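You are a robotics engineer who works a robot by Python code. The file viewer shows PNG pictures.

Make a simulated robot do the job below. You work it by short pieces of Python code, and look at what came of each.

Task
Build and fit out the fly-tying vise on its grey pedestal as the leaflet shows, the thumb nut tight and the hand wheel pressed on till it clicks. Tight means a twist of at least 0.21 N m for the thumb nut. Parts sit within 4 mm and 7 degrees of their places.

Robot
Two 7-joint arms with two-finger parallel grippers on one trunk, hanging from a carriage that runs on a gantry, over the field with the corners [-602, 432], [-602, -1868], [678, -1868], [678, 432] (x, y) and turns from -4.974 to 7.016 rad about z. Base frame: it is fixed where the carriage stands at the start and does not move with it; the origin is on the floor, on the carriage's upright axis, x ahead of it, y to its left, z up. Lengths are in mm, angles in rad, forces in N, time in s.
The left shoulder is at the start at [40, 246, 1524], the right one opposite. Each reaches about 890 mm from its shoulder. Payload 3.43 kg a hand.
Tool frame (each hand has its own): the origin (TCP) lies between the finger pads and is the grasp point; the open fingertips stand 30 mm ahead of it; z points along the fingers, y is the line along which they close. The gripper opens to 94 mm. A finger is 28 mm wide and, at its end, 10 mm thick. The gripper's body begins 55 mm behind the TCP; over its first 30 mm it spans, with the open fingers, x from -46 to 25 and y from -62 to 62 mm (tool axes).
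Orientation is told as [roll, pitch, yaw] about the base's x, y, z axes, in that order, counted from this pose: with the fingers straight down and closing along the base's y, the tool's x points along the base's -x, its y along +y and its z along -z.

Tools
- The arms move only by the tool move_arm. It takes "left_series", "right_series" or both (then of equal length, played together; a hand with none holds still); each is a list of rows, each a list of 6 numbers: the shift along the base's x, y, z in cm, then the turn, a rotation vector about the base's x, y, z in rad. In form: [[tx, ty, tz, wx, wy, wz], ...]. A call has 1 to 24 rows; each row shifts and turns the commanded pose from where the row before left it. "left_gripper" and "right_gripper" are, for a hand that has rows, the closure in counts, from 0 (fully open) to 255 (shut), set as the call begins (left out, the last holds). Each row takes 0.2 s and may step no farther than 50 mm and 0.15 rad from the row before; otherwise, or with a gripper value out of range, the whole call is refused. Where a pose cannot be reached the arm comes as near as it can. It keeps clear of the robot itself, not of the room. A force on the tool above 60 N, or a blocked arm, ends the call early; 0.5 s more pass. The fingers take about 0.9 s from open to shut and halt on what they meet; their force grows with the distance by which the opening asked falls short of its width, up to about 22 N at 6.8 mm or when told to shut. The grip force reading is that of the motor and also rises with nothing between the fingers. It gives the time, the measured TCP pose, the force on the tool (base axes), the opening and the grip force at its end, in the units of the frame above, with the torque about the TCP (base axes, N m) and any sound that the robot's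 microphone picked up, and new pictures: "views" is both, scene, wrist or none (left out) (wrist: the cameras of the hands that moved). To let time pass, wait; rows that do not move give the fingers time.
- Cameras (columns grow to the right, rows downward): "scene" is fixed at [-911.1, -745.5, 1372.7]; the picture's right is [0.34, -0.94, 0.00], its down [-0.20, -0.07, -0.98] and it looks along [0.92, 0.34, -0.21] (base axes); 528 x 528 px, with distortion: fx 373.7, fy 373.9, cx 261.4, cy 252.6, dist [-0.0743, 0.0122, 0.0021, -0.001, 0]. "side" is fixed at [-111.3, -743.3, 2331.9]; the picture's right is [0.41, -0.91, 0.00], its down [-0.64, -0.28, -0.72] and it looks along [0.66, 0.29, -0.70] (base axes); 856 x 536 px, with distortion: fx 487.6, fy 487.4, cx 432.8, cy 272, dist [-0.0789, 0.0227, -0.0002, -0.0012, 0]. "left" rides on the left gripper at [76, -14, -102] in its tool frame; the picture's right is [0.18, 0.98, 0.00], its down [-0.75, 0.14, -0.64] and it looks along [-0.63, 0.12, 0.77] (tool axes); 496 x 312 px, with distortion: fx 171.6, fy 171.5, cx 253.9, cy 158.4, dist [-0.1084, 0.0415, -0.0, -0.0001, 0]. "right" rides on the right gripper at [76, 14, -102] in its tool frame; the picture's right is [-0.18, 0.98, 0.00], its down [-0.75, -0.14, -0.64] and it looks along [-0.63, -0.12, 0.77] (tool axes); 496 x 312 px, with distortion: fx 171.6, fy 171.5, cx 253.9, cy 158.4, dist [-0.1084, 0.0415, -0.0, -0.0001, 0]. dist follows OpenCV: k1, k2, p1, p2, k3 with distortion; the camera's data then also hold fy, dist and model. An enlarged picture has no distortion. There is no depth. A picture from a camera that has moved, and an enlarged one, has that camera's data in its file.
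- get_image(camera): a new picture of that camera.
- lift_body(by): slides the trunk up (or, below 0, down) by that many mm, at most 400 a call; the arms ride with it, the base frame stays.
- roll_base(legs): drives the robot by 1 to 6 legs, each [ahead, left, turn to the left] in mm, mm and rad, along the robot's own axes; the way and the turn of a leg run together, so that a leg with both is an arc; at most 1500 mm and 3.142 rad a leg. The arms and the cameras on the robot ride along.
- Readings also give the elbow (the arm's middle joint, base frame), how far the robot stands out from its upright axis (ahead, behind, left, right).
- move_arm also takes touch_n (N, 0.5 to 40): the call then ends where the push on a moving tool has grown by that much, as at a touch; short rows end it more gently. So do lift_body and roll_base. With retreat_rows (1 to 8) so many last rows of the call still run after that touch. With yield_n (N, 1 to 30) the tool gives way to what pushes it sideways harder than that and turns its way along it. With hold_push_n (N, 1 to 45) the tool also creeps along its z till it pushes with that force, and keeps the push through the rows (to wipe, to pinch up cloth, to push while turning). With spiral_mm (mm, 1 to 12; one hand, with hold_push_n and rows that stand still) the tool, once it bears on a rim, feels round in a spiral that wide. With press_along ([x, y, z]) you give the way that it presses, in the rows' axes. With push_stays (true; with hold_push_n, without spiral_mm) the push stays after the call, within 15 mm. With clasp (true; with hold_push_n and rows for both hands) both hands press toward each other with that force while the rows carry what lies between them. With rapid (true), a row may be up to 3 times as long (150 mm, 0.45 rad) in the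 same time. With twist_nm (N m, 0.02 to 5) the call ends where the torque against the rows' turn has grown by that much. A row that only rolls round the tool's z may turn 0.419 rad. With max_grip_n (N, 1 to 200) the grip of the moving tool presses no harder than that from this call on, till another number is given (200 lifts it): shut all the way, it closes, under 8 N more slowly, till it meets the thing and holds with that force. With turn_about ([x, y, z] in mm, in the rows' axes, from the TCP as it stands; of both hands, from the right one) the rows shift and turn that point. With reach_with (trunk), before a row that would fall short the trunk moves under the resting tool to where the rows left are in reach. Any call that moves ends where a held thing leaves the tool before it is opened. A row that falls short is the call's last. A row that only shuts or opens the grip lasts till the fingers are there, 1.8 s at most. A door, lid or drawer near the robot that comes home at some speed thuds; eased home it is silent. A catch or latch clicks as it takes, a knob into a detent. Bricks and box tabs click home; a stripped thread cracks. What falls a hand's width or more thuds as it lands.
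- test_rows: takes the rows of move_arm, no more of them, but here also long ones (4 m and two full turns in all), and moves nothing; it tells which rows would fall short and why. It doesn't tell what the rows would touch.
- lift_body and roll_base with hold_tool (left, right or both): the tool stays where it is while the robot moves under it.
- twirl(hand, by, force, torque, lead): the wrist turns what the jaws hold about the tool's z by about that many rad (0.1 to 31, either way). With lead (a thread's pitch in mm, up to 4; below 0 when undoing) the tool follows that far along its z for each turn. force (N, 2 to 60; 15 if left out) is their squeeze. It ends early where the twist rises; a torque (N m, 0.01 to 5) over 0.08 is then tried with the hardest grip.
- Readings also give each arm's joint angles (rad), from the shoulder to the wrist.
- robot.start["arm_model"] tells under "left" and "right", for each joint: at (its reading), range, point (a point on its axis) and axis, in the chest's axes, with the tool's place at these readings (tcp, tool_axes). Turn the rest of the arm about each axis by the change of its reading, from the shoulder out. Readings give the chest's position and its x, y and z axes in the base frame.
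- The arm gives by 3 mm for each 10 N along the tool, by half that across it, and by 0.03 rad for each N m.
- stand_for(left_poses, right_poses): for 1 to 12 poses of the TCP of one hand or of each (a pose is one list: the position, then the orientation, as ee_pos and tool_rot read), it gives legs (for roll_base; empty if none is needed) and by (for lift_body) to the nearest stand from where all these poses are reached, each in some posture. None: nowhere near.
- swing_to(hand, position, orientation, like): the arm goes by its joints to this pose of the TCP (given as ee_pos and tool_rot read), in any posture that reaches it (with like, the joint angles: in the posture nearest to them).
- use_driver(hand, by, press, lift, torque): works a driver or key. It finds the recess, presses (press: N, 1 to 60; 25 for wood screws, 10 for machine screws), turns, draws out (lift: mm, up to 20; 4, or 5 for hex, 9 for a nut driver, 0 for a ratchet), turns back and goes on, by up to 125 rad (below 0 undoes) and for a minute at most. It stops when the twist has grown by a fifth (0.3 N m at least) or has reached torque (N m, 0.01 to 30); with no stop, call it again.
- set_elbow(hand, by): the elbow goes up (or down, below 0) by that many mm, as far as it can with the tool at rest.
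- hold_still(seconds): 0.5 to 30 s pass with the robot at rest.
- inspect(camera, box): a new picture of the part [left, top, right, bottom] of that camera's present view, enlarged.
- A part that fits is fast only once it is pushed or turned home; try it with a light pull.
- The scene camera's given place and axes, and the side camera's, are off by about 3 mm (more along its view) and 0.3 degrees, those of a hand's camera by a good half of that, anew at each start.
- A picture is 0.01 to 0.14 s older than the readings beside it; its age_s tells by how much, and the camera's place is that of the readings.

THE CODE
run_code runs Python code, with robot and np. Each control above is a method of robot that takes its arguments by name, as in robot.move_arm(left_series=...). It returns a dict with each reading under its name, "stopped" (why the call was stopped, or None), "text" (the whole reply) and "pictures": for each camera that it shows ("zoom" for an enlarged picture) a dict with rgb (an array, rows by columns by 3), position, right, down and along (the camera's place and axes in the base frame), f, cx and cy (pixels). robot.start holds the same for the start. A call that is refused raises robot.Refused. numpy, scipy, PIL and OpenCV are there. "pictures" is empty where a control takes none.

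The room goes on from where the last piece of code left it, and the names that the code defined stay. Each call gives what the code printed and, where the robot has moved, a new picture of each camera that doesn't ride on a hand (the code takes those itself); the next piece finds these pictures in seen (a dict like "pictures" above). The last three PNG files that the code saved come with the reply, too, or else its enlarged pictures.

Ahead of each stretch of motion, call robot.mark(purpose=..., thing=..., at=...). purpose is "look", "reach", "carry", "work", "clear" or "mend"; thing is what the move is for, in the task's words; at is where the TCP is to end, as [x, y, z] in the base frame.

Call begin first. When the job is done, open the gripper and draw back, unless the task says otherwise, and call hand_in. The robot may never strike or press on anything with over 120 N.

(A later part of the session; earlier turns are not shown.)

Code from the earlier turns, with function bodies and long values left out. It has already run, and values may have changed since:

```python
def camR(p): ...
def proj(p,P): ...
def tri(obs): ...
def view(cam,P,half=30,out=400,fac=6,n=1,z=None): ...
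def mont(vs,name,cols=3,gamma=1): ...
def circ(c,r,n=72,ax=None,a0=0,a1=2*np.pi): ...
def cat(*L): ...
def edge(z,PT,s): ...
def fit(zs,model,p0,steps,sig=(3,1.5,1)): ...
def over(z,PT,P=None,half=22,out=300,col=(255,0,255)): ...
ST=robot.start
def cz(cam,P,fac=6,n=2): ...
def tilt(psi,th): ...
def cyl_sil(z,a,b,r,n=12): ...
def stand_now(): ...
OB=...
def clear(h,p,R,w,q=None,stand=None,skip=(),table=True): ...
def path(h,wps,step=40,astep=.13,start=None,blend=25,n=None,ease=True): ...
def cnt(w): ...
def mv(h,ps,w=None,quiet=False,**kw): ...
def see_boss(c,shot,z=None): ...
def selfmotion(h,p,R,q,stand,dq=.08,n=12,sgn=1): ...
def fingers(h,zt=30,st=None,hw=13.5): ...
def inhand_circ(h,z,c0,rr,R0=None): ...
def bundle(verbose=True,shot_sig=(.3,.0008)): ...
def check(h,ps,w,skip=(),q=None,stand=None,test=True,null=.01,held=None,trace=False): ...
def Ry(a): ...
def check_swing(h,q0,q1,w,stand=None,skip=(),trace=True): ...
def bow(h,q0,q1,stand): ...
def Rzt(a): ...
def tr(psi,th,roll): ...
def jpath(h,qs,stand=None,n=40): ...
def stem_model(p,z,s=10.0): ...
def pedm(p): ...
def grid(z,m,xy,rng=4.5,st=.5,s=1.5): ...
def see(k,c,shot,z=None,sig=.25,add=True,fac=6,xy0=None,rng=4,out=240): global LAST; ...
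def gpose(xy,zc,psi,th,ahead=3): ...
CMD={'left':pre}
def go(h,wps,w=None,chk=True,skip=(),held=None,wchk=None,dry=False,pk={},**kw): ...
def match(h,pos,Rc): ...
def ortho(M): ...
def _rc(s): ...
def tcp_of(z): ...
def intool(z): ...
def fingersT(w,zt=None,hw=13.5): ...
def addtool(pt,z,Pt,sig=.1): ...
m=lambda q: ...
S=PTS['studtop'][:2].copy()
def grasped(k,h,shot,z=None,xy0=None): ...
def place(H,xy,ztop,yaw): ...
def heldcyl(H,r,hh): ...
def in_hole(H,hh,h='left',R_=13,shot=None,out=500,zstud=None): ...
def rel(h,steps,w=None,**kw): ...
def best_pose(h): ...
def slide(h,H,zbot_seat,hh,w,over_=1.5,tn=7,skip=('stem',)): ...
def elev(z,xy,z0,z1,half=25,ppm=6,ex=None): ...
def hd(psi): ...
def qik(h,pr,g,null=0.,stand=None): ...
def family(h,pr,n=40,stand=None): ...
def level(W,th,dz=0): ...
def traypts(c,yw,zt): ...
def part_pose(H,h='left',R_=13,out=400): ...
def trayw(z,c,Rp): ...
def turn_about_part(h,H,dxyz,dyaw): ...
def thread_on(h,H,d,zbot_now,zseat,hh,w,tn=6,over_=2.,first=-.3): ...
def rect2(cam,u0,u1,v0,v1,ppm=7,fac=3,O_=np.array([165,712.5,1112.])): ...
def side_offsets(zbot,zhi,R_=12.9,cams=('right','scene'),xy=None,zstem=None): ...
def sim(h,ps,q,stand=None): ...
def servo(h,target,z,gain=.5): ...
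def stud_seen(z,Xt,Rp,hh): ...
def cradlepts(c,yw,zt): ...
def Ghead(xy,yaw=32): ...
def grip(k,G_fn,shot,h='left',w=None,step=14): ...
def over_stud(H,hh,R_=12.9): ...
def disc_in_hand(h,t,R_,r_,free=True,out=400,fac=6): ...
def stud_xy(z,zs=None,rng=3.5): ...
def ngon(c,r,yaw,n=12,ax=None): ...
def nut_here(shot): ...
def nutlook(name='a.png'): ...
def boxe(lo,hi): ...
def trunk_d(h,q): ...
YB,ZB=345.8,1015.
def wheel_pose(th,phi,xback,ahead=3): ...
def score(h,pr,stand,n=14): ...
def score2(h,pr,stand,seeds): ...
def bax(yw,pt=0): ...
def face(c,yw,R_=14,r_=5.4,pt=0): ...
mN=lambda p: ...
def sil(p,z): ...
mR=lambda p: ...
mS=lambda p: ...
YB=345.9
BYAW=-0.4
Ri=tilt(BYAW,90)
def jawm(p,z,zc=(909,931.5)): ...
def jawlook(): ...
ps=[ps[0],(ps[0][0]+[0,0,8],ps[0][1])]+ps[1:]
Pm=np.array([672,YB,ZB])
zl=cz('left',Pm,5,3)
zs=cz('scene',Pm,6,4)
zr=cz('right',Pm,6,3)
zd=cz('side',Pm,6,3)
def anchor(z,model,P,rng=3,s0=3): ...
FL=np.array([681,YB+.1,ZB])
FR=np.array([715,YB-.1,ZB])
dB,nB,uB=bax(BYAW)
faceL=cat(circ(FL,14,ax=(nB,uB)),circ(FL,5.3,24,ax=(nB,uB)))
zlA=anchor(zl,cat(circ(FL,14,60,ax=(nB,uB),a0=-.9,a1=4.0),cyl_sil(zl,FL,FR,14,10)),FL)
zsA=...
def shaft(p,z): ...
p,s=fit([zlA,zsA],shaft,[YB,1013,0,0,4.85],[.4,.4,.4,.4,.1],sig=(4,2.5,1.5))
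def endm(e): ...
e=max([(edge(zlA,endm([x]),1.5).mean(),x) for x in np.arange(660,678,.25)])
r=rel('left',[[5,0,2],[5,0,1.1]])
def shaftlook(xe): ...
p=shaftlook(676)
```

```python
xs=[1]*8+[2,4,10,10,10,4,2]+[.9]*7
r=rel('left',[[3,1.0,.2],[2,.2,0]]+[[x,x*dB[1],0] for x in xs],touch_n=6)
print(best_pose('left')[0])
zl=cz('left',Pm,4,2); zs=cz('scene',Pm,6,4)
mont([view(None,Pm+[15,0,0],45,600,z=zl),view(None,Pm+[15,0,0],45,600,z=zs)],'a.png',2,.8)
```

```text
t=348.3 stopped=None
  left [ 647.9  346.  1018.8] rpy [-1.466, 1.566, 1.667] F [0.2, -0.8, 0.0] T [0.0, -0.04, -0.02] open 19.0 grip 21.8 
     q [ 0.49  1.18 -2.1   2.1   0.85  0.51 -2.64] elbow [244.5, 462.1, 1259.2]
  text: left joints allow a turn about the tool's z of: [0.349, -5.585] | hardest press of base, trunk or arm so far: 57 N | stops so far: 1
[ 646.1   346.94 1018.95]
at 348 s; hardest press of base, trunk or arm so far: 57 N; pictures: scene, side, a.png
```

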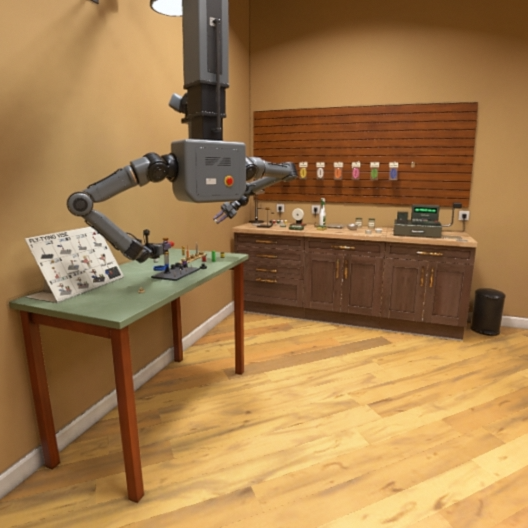

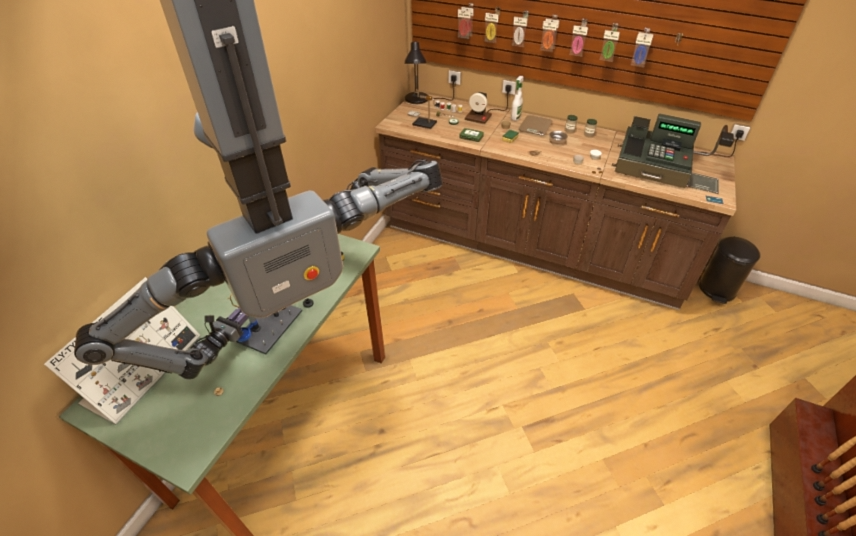

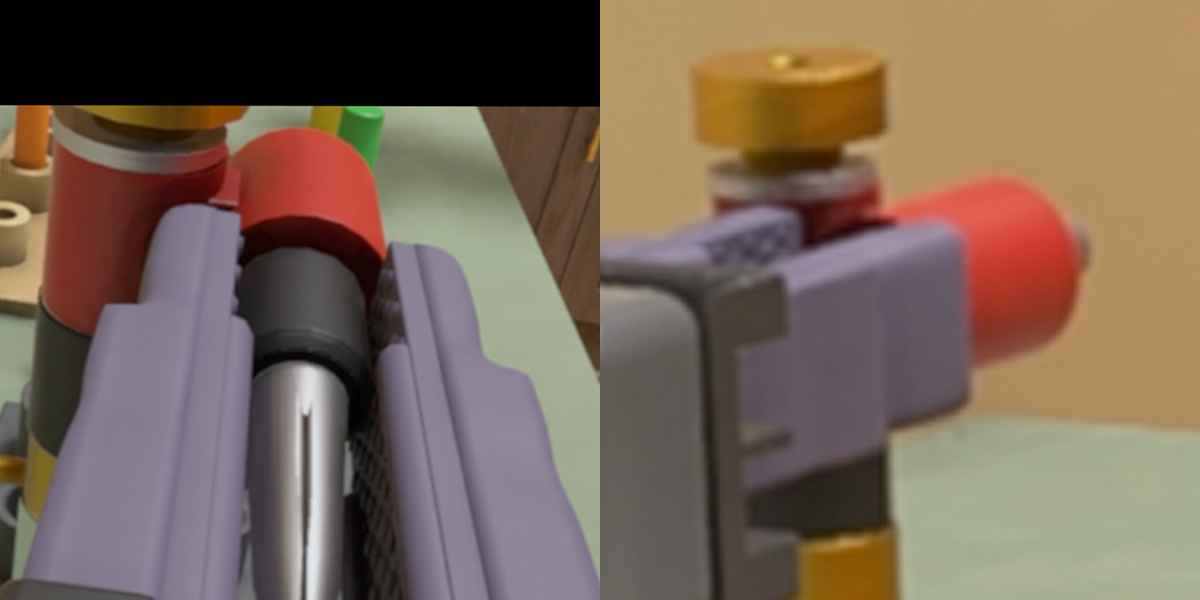

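```python
r=rel('left',[[.8,0,0]]*9,touch_n=5)
print(best_pose('left')[0])
zl=cz('left',Pm,4,2); zs=cz('scene',Pm,6,4)
mont([view(None,Pm+[15,0,0],45,600,z=zl),view(None,Pm+[15,0,0],45,600,z=zs)],'a.png',2,.8)
```

```text
t=350.1 stopped=stopped in row 7 (left hand): the force on the tool changed by as much as was asked; the commanded pose now lies on the row's line, as far along as the tool got
  left [ 649.2  345.  1018. ] rpy [-1.484, 1.567, 1.65] F [-1.9, -0.5, 0.4] T [0.01, -0.06, -0.02] open 19.0 grip 22.2 
     q [ 0.48  1.17 -2.1   2.1   0.85  0.51 -2.65] elbow [245.3, 462.9, 1254.9]
  text: left joints allow a turn about the tool's z of: [0.349, -5.585] | hardest press of base, trunk or arm so far: 57 N | stops so far: 1 | stopped in row 7 (left hand): the force on the tool changed by as much as was asked; the commanded pose now lies on the row's line, as far along as the tool got
[ 648.61  346.12 1017.79]
at 350 s; hardest press of base, trunk or arm so far: 57 N; pictures: scene, side, a.png
```

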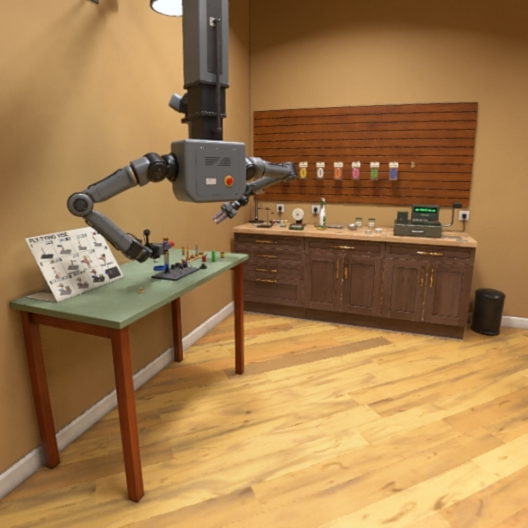

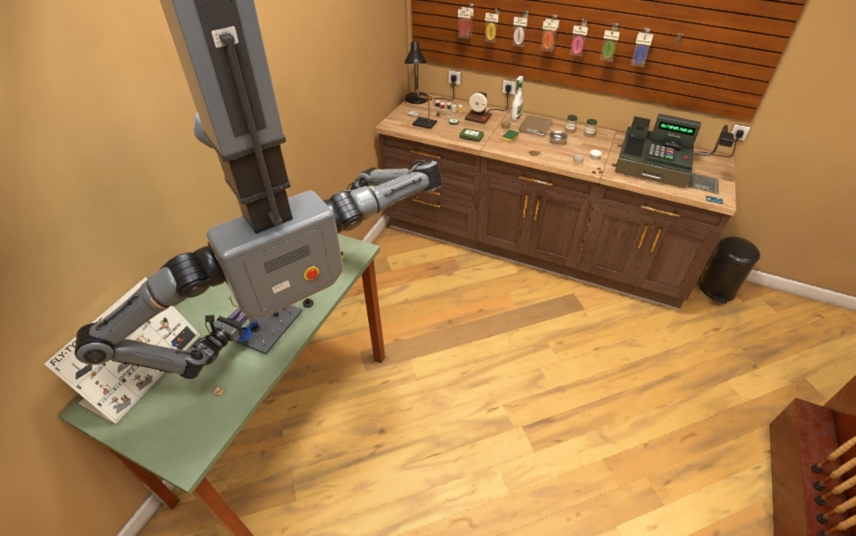

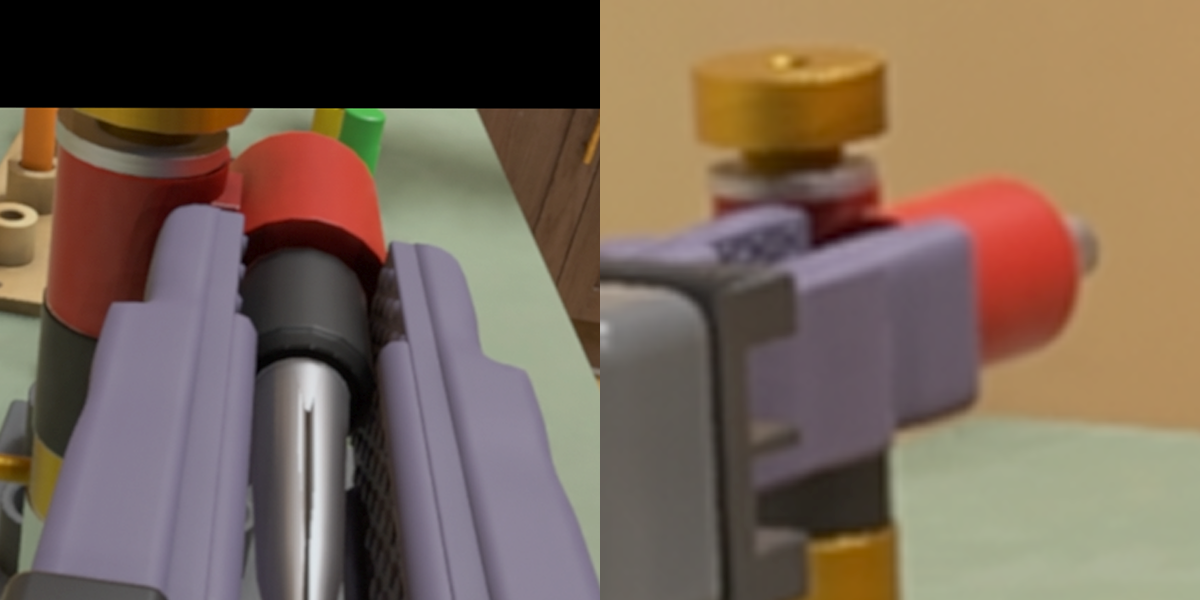

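```python
LIN=best_pose('left'); LINC=CMD['left']
OB['jaw']=np.array([[x,YB+r_*np.cos(a),ZB+r_*np.sin(a)] for x0,x1,r_ in((611,657,5),(657,681,9.5),(715,734,5)) for x in np.arange(x0,x1+1,4) for a in np.linspace(0,6.28,8,endpoint=False)])
Rr=tr(180+BYAW,90,90); ring0=np.array([734+10+32,YB-.4,ZB])
CMD['right']=best_pose('right')
ps=go('right',[((960,320,1070),tr(165,78,100)),(ring0+[50,0,6],Rr),(ring0,Rr)],dry=True)
```

```text
rows 12 ik err 0.0 margin 0.51 J2min 0.60 q [ 0.66  0.6  -1.37  1.62 -0.79  0.8  -1.29] elbow [1136.   88. 1170.]
  clear: ['finger-jaw 15@12', 'finger-head 30@12', 'finger-nut 34@12', 'finger-stack 36@12', 'finger-stem 42@12', 'finger-cradle 56@12', 'wrist-orange 68@10.5']
  test: every row is in reach
at 350 s; hardest press of base, trunk or arm so far: 57 N; pictures: scene, side
```

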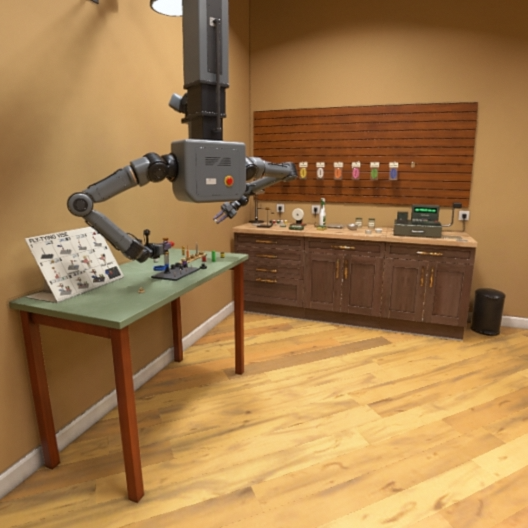

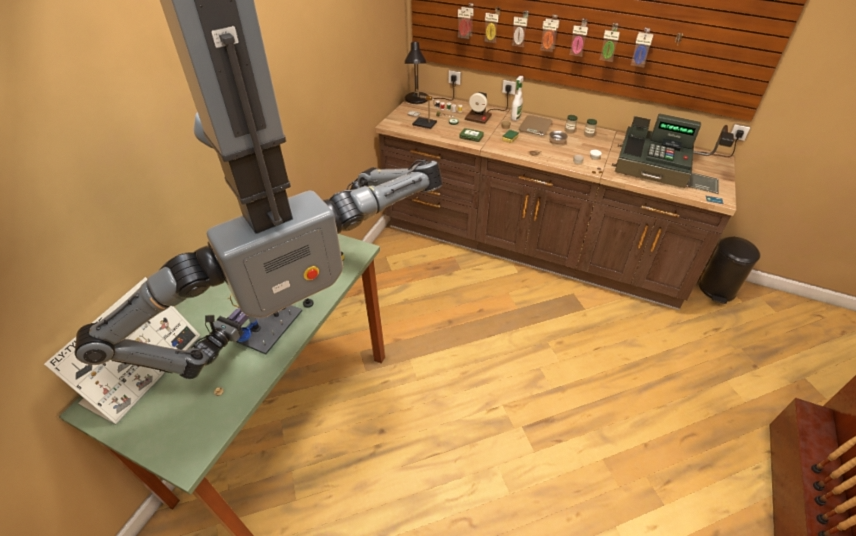

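```python
robot.mark(purpose='carry',thing='white ring',at=[747.,YB,ZB])
ring0=np.array([734+28+32,YB-.6,ZB])
r=go('right',[((960,320,1070),tr(165,78,100)),(ring0+[45,0,6],Rr),(ring0,Rr)],chk=False)
Pq=np.array([742,YB,ZB])
zr=cz('right',Pq,4,3); zl=cz('left',Pq,6,3); zs=cz('scene',Pq,6,4)
mont([view(None,Pq,32,480,z=zr),view(None,Pq,32,480,z=zl),view(None,Pq,40,480,z=zs)],'a.png',3,.8)
```

```text
t=353.0 stopped=None
  right [ 792.2  346.3 1018. ] rpy [-1.572, 0.002, -1.578] F [0.3, -0.6, -0.5] T [0.04, 0.0, -0.05] open 19.4 grip 21.9 
     q [ 0.67  0.61 -1.36  1.61 -0.82  0.83 -1.3 ] elbow [1141.5, 90.6, 1175.4]
  text: right joints allow a turn about the tool's z of: [4.538, -2.443] | hardest press of base, trunk or arm so far: 57 N | stops so far: 1
  off [-1.8  1.   3. ] rot mrad [ 2.01  1.19 -0.22]
at 353 s; hardest press of base, trunk or arm so far: 57 N; pictures: scene, side, a.png
```

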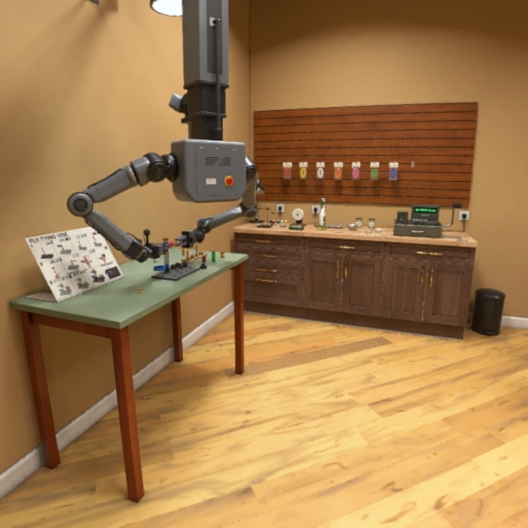

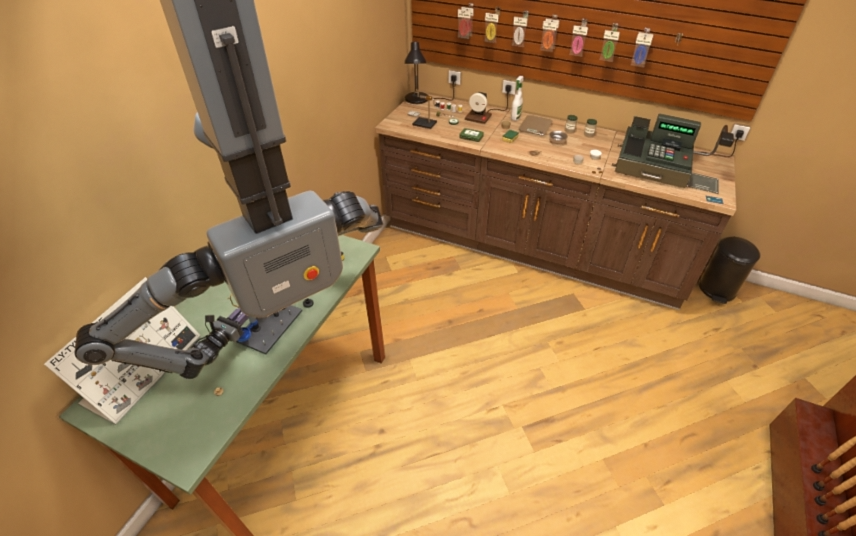

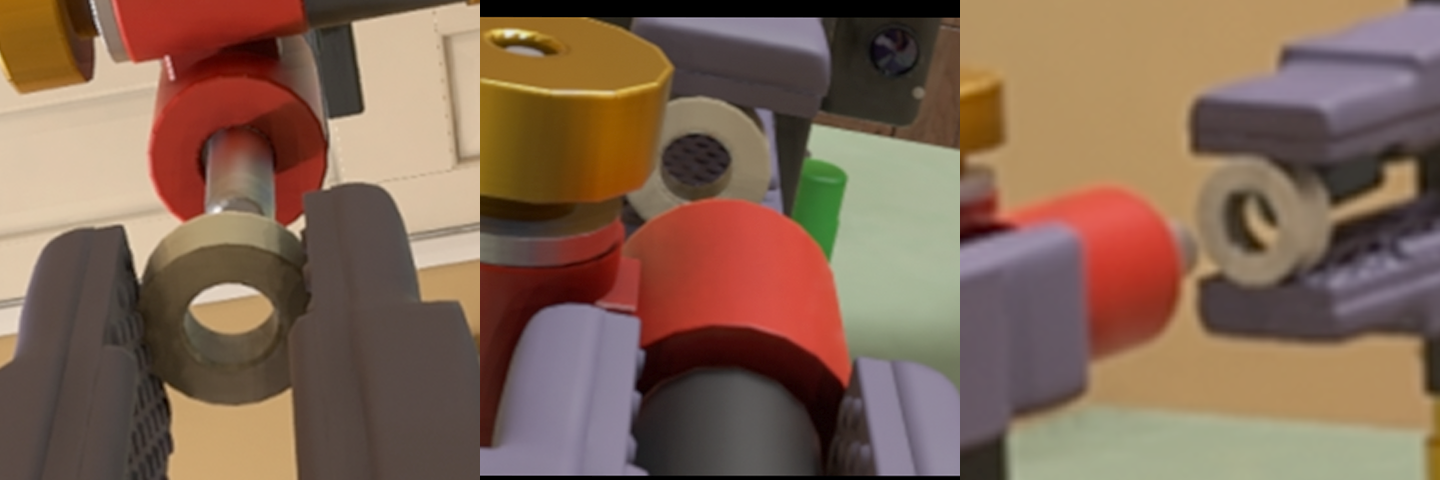

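```python
AX=(nB,uB)
def anchors(zr,zl,zs):
    o=[]
    if zr is not None: o.append(anchor(zr,cat(circ(FR,14,50,ax=AX,a0=1.0,a1=5.3),cyl_sil(zr,FL,FR,14,10)),FR,rng=4))
    if zl is not None: o.append(anchor(zl,cat(circ(FL,14,24,ax=AX,a0=.3,a1=2.1),circ(FR,14,30,ax=AX,a0=.2,a1=2.2),tuple(a[:12] if (cyl_sil(zl,FL,FR,14,12)[0][0,1]<YB) else a[12:] for a in cyl_sil(zl,FL,FR,14,12))),FR,rng=4))
    if zs is not None: o.append(anchor(zs,cat(cyl_sil(zs,FL+[16,0,0],FR,14,16),circ(FR,14,24,ax=AX,a0=-1.2,a1=1.7)),FR,rng=2))
    return o
A3=anchors(zr,zl,zs)
def ringm(p,z):
    d,n,u=bax(BYAW+(p[3] if len(p)>3 else 0),p[4] if len(p)>3 else 0); c=np.array(p[:3]); c=c+7*d if z['cam']=='right' else c
    return cat(circ(c,11.1,40,ax=(n,u)),circ(c,5.3,40,ax=(n,u)))
# per-camera centre, then triangulate
def ringfit(A,c0,rng=5):
    obs=[]
    for z in A:
        a=np.array(c0)-z['position']; a/=np.linalg.norm(a); e1=np.cross(camR(z)[1],a); e1/=np.linalg.norm(e1); e2=np.cross(a,e1)
        m=lambda p:ringm(c0+p[0]*e1+p[1]*e2,z); p=grid(z,m,[0,0],rng,.5,3); p,s=fit(z,m,p,[.2,.2],sig=(2.5,1.5)); X=c0+p[0]*e1+p[1]*e2
        obs.append((z,*proj(z,X)[0]))
    X,res=tri(obs); print('ring far face',X,'res',np.round(res,2)); return X
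X=ringfit(A3,np.array([761,346.,1016]))
p,s=fit(A3,ringm,[*X,0,0],[.2,.2,.2,1,1],sig=(2,1.5)); print(p,s)
mont([over(z,cat(ringm(p,z),circ(FR,14,40,ax=AX),circ(FL,14,40,ax=AX),circ(FR+[18,0,0],4.9,20,ax=AX)),P=Pq,half=32,out=480) for z in A3],'a.png',3,.8)
```

```text
anchor right [-0.09  0.41] 0.44
  anchor left [-0.41 -2.1 ] 0.42
  anchor scene [-0.09 -0.24] 0.38
ring far face [ 761.72  348.91 1015.07] res [0.34 0.22 0.44]
[ 761.12  348.93 1015.39   -0.33   -0.01] 0.33999837825899043
at 353 s; hardest press of base, trunk or arm so far: 57 N; pictures: a.png
```

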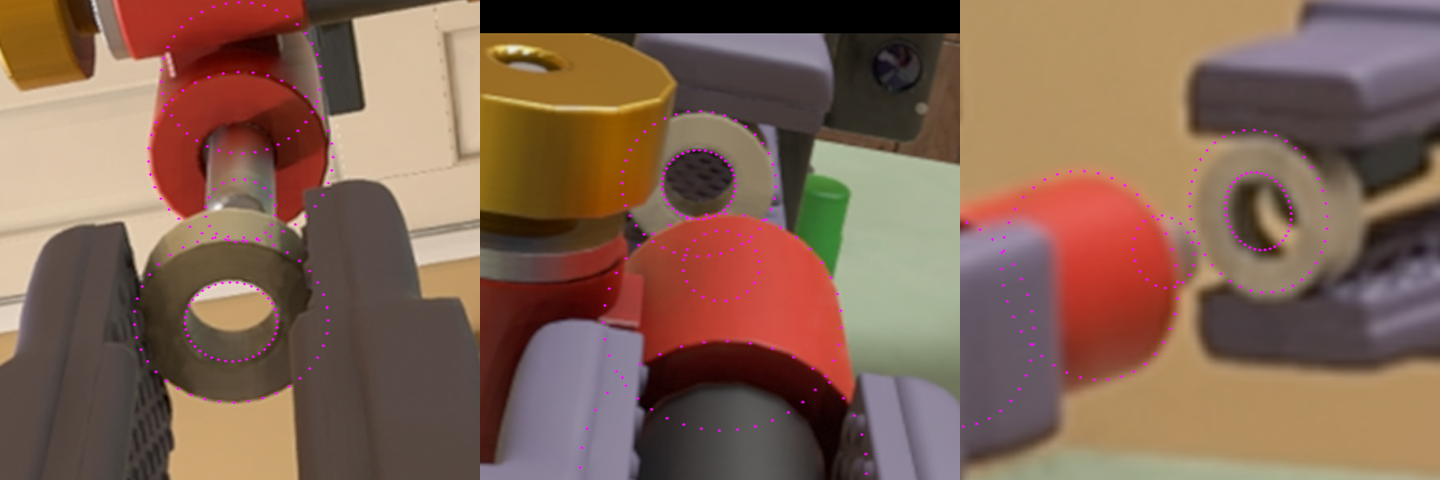

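```python
r=rel('right',[[-8,-1.8,0],[-10,-1.5,0],[-6,0,0]])
def ringlook(c0):
    zr=cz('right',Pq,4,3); zl=cz('left',Pq,6,3); zs=cz('scene',Pq,6,4)
    A=[anchor(zr,cat(circ(FR,14,50,ax=AX,a0=1.7,a1=4.6),cyl_sil(zr,FL,FR,14,10),circ([S[0],S[1],1029],13,20,a0=-1,a1=1.2)),FR,rng=3)]+anchors(None,zl,zs)
    X=ringfit(A,np.array(c0),3)
    mont([over(z,cat(ringm(X,z),circ(FR,14,40,ax=AX),circ(FR+[18,0,0],4.9,20,ax=AX)),P=Pq-[10,0,0],half=30,out=480) for z in A],'a.png',3,.8); return X,A
X,A3=ringlook([737.5,345.7,1015])
```

```text
t=354.0 stopped=None
  right [ 768.4  342.5 1015.8] rpy [-1.571, 0.0, -1.578] F [0.2, 0.9, -0.4] T [0.02, -0.03, -0.02] open 19.4 grip 22.4 
     q [ 0.64  0.59 -1.36  1.63 -0.79  0.78 -1.29] elbow [1134.2, 85.1, 1164.7]
  text: right joints allow a turn about the tool's z of: [4.538, -2.443] | hardest press of base, trunk or arm so far: 57 N | stops so far: 1
  anchor right [-0.99  0.23] 0.39
  anchor left [-0.47 -2.04] 0.42
  anchor scene [ 0.38 -0.37] 0.36
ring far face [ 742.74  346.76 1012.96] res [0.6  0.27 0.36]
at 354 s; hardest press of base, trunk or arm so far: 57 N; pictures: scene, side, a.png
```

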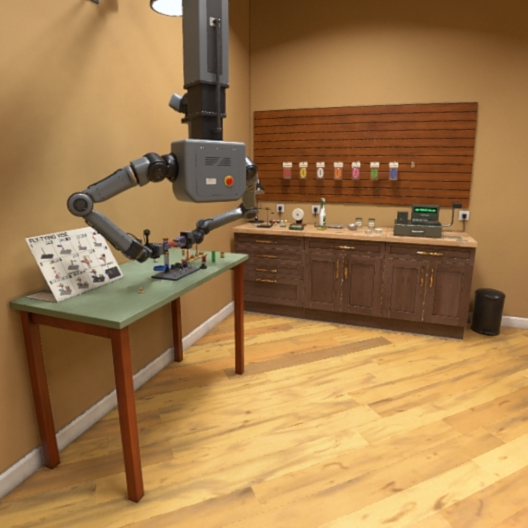

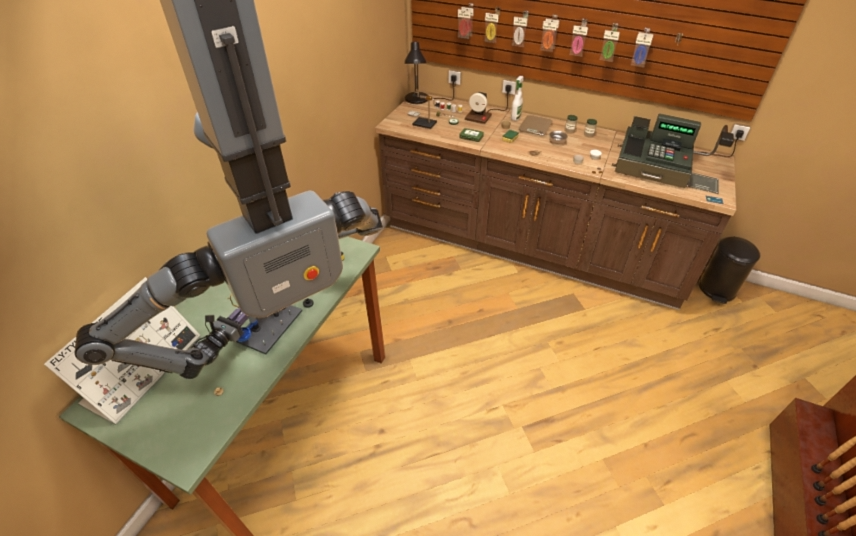

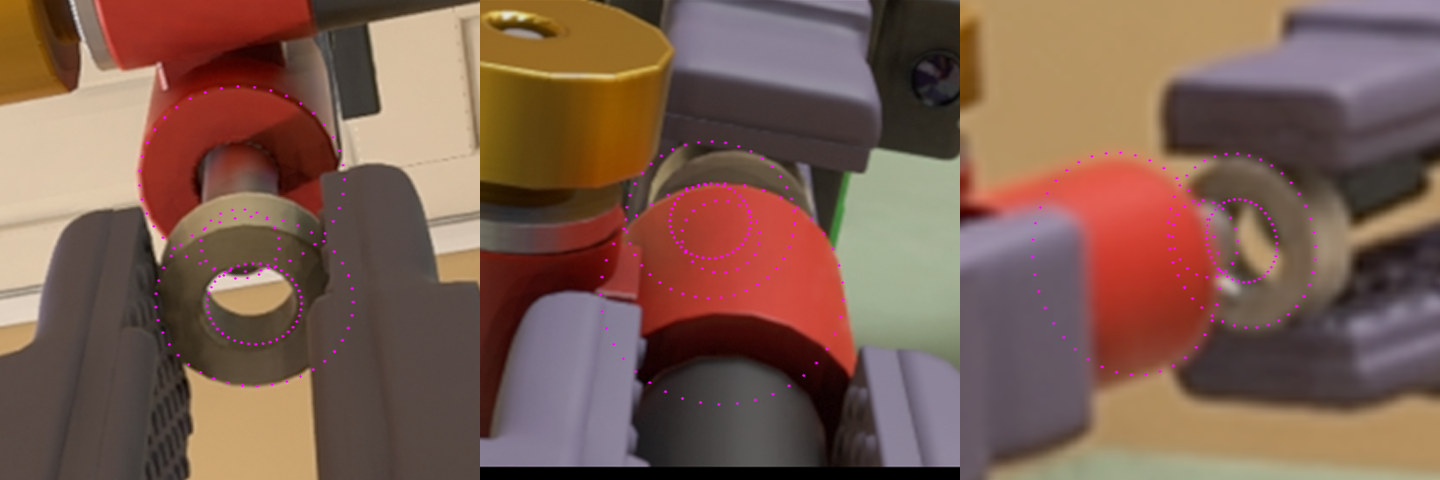

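```python
def ringfit2(A,x):
    def m(p,z):
        c=np.array([x,p[0],p[1]])
        if z['cam']=='right': c=c+7*dB; return cat(circ(c,11.1,16,ax=AX,a0=-.7,a1=.7),circ(c,11.1,16,ax=AX,a0=2.4,a1=3.9),circ(c,5.3,40,ax=AX))
        if z['cam']=='left': return circ(c,11.1,30,ax=AX,a0=.55,a1=2.5)
        return cat(circ(c,11.1,30,ax=AX,a0=-1.7,a1=1.9),circ(c,5.3,16,ax=AX,a0=-1.4,a1=1.4))
    out=[]
    for z in A:
        p=grid(z,lambda q:m(q,z),[345.6,1014.5],2.5,.25,2); p,s=fit(z,m,p,[.2,.2],sig=(2,1.5)); print(z['cam'],p,'%.2f'%s); out.append(p)
    mont([over(z,cat(m(p,z),circ(FR+[18,0,0],4.9,20,ax=AX)),P=Pq-[10,0,0],half=24,out=480) for z,p in zip(A,out)],'a.png',3,.8); return out
o=ringfit2(A3,737.5)
```

```text
right [ 343.46 1014.16] 0.34
left [ 343.88 1014.11] 0.38
scene [ 343.74 1013.76] 0.32
at 354 s; hardest press of base, trunk or arm so far: 57 N; pictures: a.png
```

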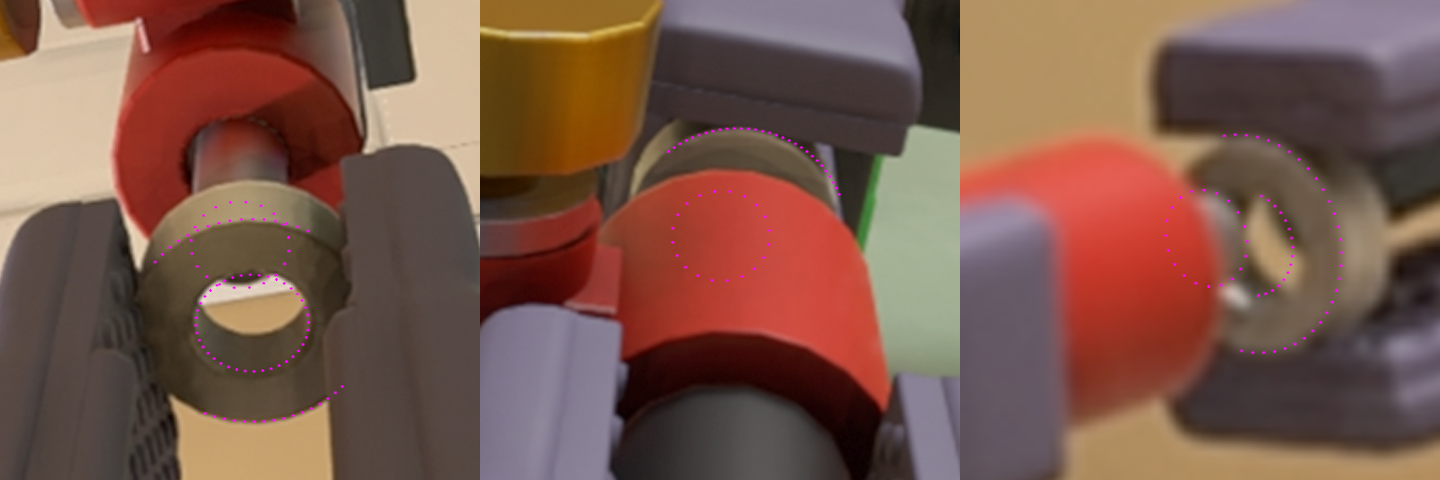

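```python
r=rel('right',[[-1,1.0,.6],[-1,.8,.4]])
def ringA():
    zr=cz('right',Pq,4,3); zl=cz('left',Pq,6,3); zs=cz('scene',Pq,6,4)
    return [anchor(zr,cat(circ(FR,14,50,ax=AX,a0=1.9,a1=4.4),cyl_sil(zr,FL,FR,14,10),circ([S[0],S[1],1029],13,20,a0=-1,a1=1.2)),FR,rng=3)]+anchors(None,zl,zs)
A3=ringA(); o=ringfit2(A3,735.5)
```

```text
t=355.0 stopped=None
  right [ 766.3  343.9 1017.1] rpy [-1.572, 0.0, -1.578] F [-0.2, -0.2, -0.6] T [-0.03, 0.0, 0.0] open 19.4 grip 21.4 
     q [ 0.64  0.59 -1.35  1.63 -0.79  0.77 -1.28] elbow [1135.0, 89.1, 1165.8]
  text: right joints allow a turn about the tool's z of: [4.538, -2.443] | hardest press of base, trunk or arm so far: 57 N | stops so far: 1
  anchor right [0.11 0.79] 0.37
  anchor left [-0.48 -2.04] 0.42
  anchor scene [ 0.5  -0.44] 0.37
right [ 345.83 1015.23] 0.31
left [ 345.8  1014.87] 0.37
scene [ 347.11 1014.82] 0.30
at 355 s; hardest press of base, trunk or arm so far: 57 N; pictures: scene, side, a.png
```

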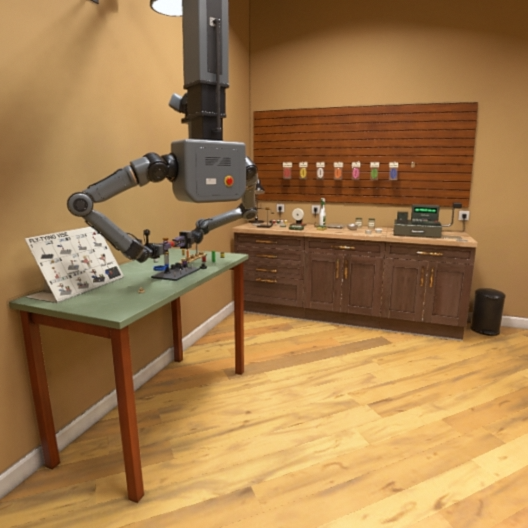

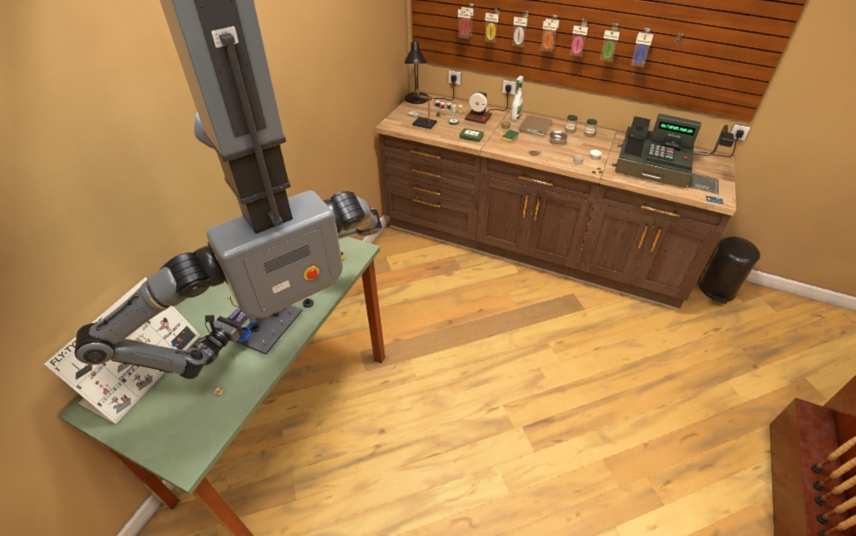

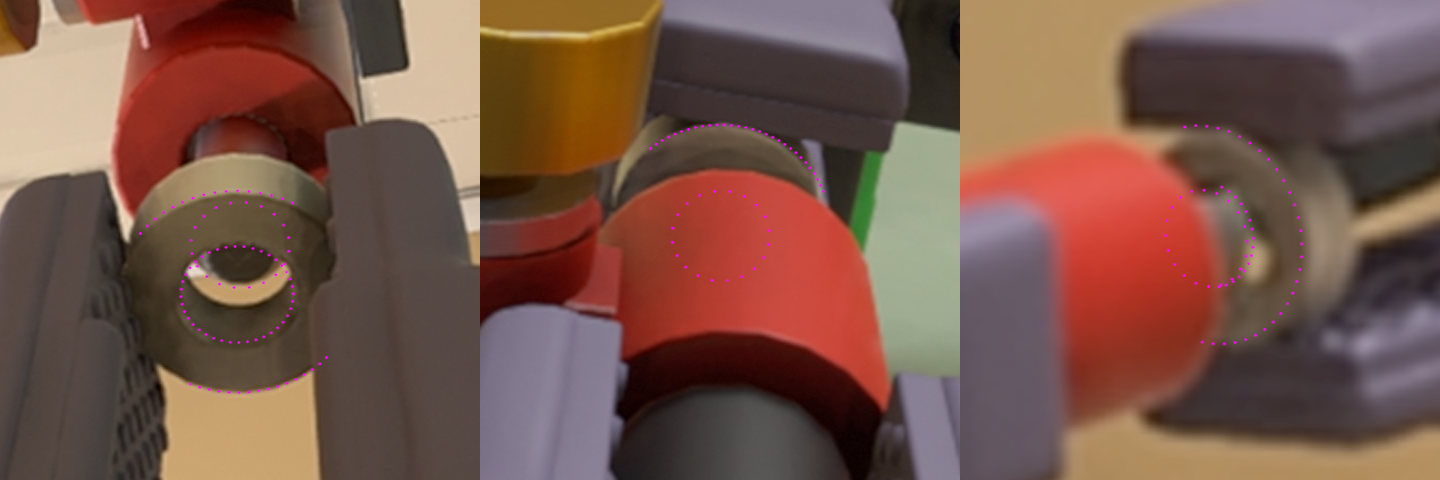

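```python
xs=[.8]*7+[2,4,4,2]+[.8]*8
r=rel('right',[[-x,-x*dB[1],0] for x in xs],touch_n=5)
print(best_pose('right')[0], 'left F',ST['left_wrist_force'])
zr=cz('right',Pq,4,3); zl=cz('left',Pq,6,3); zs=cz('scene',Pq,6,4)
mont([view(None,Pq-[15,0,0],32,480,z=z) for z in(zr,zl,zs)],'a.png',3,.8)
```

```text
t=359.1 stopped=None
  right [ 744.7  345.4 1017.7] rpy [-1.572, 0.001, -1.575] F [3.2, -2.4, 1.9] T [0.05, -0.01, 0.08] open 19.4 grip 21.2 
     q [ 0.62  0.55 -1.36  1.64 -0.78  0.73 -1.27] elbow [1122.2, 88.5, 1155.7]
  text: right joints allow a turn about the tool's z of: [4.538, -2.443] | hardest press of base, trunk or arm so far: 57 N | stops so far: 1
[ 745.56  344.58 1016.24] left F [-3.2, 0.1, 1.3]
at 359 s; hardest press of base, trunk or arm so far: 57 N; pictures: scene, side, a.png
```

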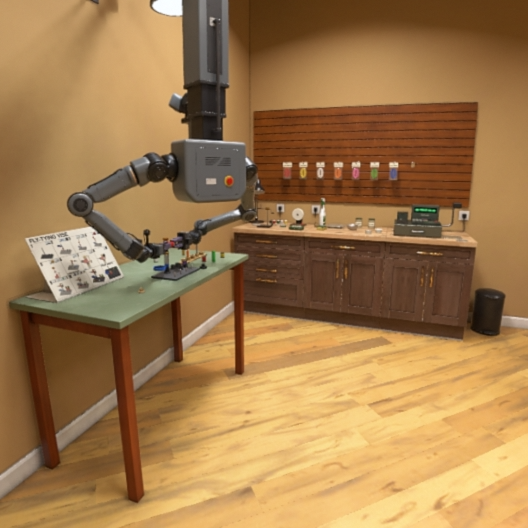

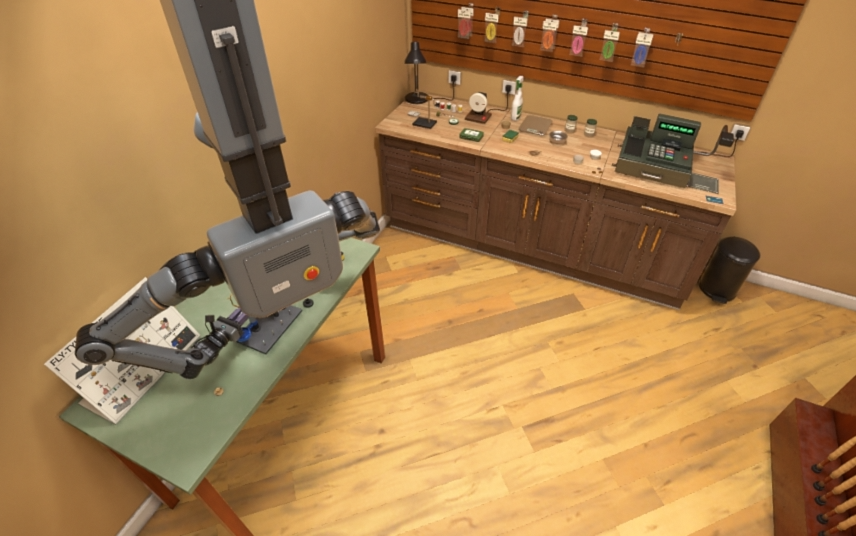

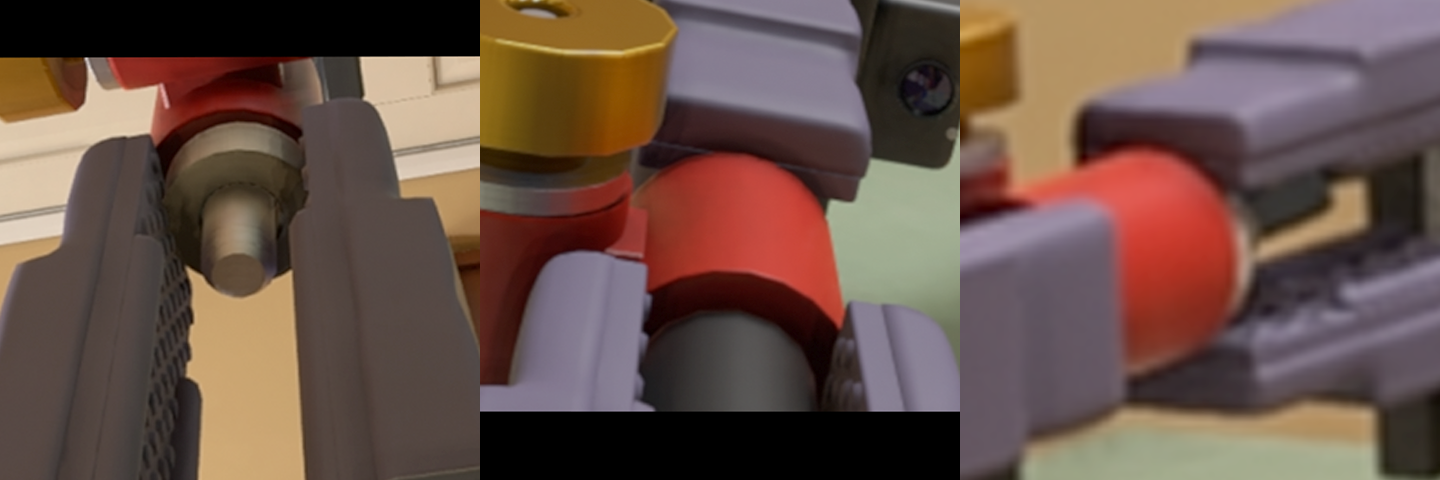

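```python
OB['ring']=np.array([[x,YB+11*np.cos(a),ZB+11*np.sin(a)] for x in(715,722) for a in np.linspace(0,6.28,12,endpoint=False)])
WX=np.array([899.5,267.2]); st=stand_now()
Rw=tr(180,90,90)
psR=path('right',[((800,345,1018),Rr),((920,330,1050),tr(180,85,90)),((1030,300,1090),tr(175,70,90))],start=CMD['right'])
qR=check('right',psR,58,null=0,skip=('ring','jaw','head','nut','stack'))
p,R=CMD['left']
for psi,th in((0,0),(20,0),(20,10)):
    G=gpose(WX,859.9,psi,th,ahead=-13.5 if th==0 else -8); print(G[0])
    ps=path('left',[(p+[-3,0,45],R),((690,290,1075),tilt(0,80)),((800,262,1030),tilt(psi/2,50)),((885,265,975),tilt(psi,th+10)),(G[0]+[0,0,40],G[1]),G],start=CMD['left'])
    q=check('left',ps,34,null=0,test=False,skip=('wheel',)); print('  trunk',trunk_d('left',q))
    ps2=path('left',[(G[0]+[0,0,40],G[1]),((885,255,990),tilt(psi/2,40)),((860,245,1040),tilt(0,90+th))],start=ps[-1])
    q2=check('left',ps2,19,null=0,test=False,q=q,skip=('wheel',))
    ps3=path('left',[((700,250,1050),tilt(0,90)),((610,310,1070),Ri),((635,346,1055),Ri),((644,346,1018),Ri)],start=ps2[-1])
    q3=check('left',ps3,34,null=0,test=False,q=q2,skip=('wheel',))
ps=path('right',[((990,255,1045),Rw),((925,245,1040),Rw)],start=psR[-1]); q=check('right',ps,58,null=0,test=False,q=qR)
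ps=path('right',[((860,335,1020),Rw),((800,345,1017),Rw)],start=ps[-1]); q=check('right',ps,44,null=0,test=False,q=q)
```

```text
rows 9 ik err 0.0 margin 0.33 J2min 0.58 q [ 1.    1.1  -1.36  1.72 -1.13  0.93 -1.4 ] elbow [1227.   -1. 1311.]
  clear: ['finger-stem 14@0', 'finger-cradle 23@0', 'finger-tray 65@0', 'wrist-orange 69@2', 'cam-orange 72@4', 'wrist-green 77@3', 'body-pin4 84@0']
  test: every row is in reach
[899.5 267.2 891.7]
rows 16 ik err 11.5 margin 0.00 J2min -0.17 q [ 0.98 -0.17 -1.79  1.41 -1.36 -0.55 -1.03] elbow [ 685.  448. 1214.]
  clear: ['finger-nut 1@1.5', 'finger-head 3@0', 'finger-stack 6@0', 'finger-jaw 7@0.5', 'body-jaw 10@2.5', 'finger-stem 12@0', 'finger-table 13@16']
  trunk 42.19355381519971
rows 14 ik err 1.4 margin 0.00 J2min -0.16 q [ 0.87  0.22 -2.57  1.97  1.42 -0.27 -2.66] elbow [ 546.  494. 1168.]
  clear: ['finger-table 13@0', 'fore-jaw 16@14', 'j5-jaw 19@10', 'j5-nut 21@9', 'j5-head 21@9.5', 'finger-ped 27@0', 'wrist-head 30@14']
rows 10 ik err 0.4 margin 0.00 J2min 0.28 q [ 0.74  1.08 -2.46  2.08  1.06  0.47 -2.58] elbow [ 277.  493. 1255.]
  clear: ['finger-head 7@10', 'finger-jaw 7@9.5', 'finger-nut 8@10', 'finger-stack 10@10', 'fore-jaw 16@0', 'finger-stem 16@10', 'body-jaw 22@10']
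[899.5 267.2 891.7]
rows 16 ik err 23.0 margin 0.00 J2min -0.07 q [ 0.07 -0.07 -1.09  1.59  0.26 -1.7  -3.  ] elbow [ 539.  266. 1069.]
  clear: ['finger-nut 1@1.5', 'finger-head 3@0', 'finger-stack 6@0', 'finger-jaw 7@0.5', 'body-jaw 10@2.5', 'finger-stem 12@0', 'finger-table 13@16']
  trunk 24.696993395053028
rows 15 ik err 0.0 margin 0.00 J2min -0.07 q [ 0.34  0.59 -1.83  2.04  0.73 -0.   -2.89] elbow [ 381.  419. 1118.]
  clear: ['finger-table 13@0', 'finger-ped 21@0', 'wrist-head 26@15', 'wrist-jaw 31@15', 'elbow-jaw 41@1', 'wrist-ring 41@15', 'j5-jaw 47@15']
rows 10 ik err 0.0 margin 0.04 J2min 0.64 q [ 0.36  1.21 -1.95  2.1   0.79  0.53 -2.66] elbow [ 231.  449. 1260.]
  clear: ['finger-head 7@10', 'finger-jaw 7@9.5', 'finger-nut 8@10', 'finger-stack 10@10', 'finger-stem 16@10', 'body-jaw 22@10', 'wrist-head 26@0']
[899.29 267.12 893.56]
rows 15 ik err 22.4 margin 0.00 J2min 0.02 q [ 0.07  0.02 -1.18  1.69  0.35 -1.54 -3.  ] elbow [ 511.  278. 1065.]
  clear: ['finger-nut 1@1.5', 'finger-head 3@0', 'finger-stack 6@0', 'finger-jaw 7@0.5', 'body-jaw 10@2.5', 'finger-stem 12@0', 'finger-table 13@15']
  trunk 39.71323136787372
rows 15 ik err 0.0 margin 0.00 J2min 0.03 q [ 0.25  0.56 -1.75  1.93  0.72  0.25 -2.87] elbow [ 378.  397. 1107.]
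  clear: ['finger-table 14@0', 'wrist-head 21@15', 'wrist-jaw 24@15', 'finger-ped 26@0', 'wrist-ring 35@15', 'body-head 49@15', 'fore-jaw 49@1.5']
rows 10 ik err 0.0 margin 0.04 J2min 0.62 q [ 0.28  1.22 -1.85  2.1   0.74  0.54 -2.68] elbow [ 225.  442. 1260.]
  clear: ['finger-head 7@10', 'finger-jaw 7@9.5', 'finger-nut 8@10', 'finger-stack 10@10', 'finger-stem 16@10', 'wrist-head 21@0', 'body-jaw 22@10']
rows 6 ik err 0.0 margin 0.32 J2min 0.99 q [ 0.72  1.   -1.4   1.73 -0.98  1.06 -1.52] elbow [1202.   -2. 1248.]
  clear: ['body-green 81@4.5', 'wrist-green 89@6', 'finger-green 95@4', 'cam-green 97@5', 'cam-orange 117@5.5', 'cam-silver 121@3.5', 'wrist-yellow 121@4']
rows 6 ik err 0.0 margin 0.48 J2min 0.62 q [ 0.67  0.62 -1.35  1.59 -0.86  0.84 -1.33] elbow [1142.   85. 1176.]
  clear: ['finger-jaw 41@6', 'finger-ring 48@6', 'finger-head 54@6', 'finger-nut 58@6', 'finger-stack 59@6', 'wrist-green 61@3.5', 'wrist-orange 64@5']
at 359 s; hardest press of base, trunk or arm so far: 57 N; pictures: scene, side
```

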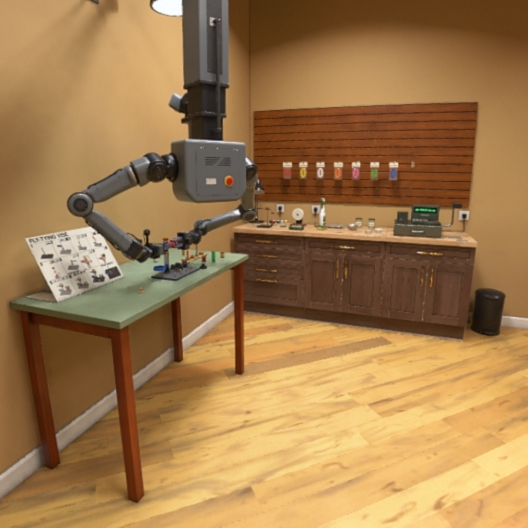

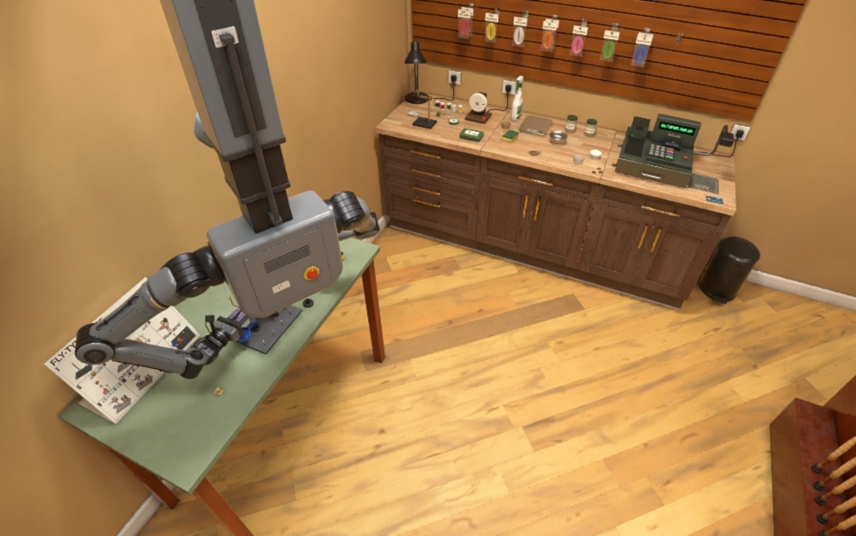

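```python
for psi,th in((0,0),(0,10),(0,20),(-20,15),(20,15)):
    G=gpose(WX,859.9,psi,th,ahead=-13.5 if th==0 else -8); print(psi,th,G[0])
    for q in family('left',G,30):
        if q[0]>.8:
            cl=[c for c in clear('left',*G,34,q,st,skip=('wheel',)) if c[1]!='finger'][0]
            print('   ',q,'trunk %.0f'%trunk_d('left',q),'%s-%s %.0f'%(cl[1],cl[2],cl[0]))
```

```text
0 0 [899.5 267.2 891.7]
    [ 0.95 -0.16 -1.75  1.4  -1.39 -0.59 -1.05] trunk 41 body-pin4 74
    [ 1.2  -0.25 -2.04  1.46 -1.16 -0.32 -0.88] trunk 45 body-pin4 74
0 10 [899.27 267.2  893.56]
    [ 0.8  -0.01 -1.61  1.56 -1.3  -0.84 -1.21] trunk 51 body-pin4 63
    [ 1.04 -0.07 -1.88  1.59 -1.14 -0.64 -1.03] trunk 57 body-pin4 63
    [ 1.29 -0.21 -2.15  1.63 -0.93 -0.43 -0.82] trunk 55 body-pin4 63
0 20 [893.31 267.2  894.4 ]
    [ 1.27 -0.1  -2.19  1.76 -0.74 -0.64 -0.91] trunk 66 body-pin4 50
-20 15 [896.5  268.29 894.11]
    [ 1.05  0.02 -1.9   1.67 -0.98 -0.59 -1.48] trunk 70 body-pin4 58
    [ 1.35 -0.16 -2.23  1.71 -0.72 -0.4  -1.2 ] trunk 63 body-pin4 58
20 15 [896.5  266.11 894.11]
    [ 0.91 -0.03 -1.79  1.63 -1.2  -0.88 -0.74] trunk 55 body-pin4 57
at 359 s; hardest press of base, trunk or arm so far: 57 N; pictures: none, as the robot has not moved
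```

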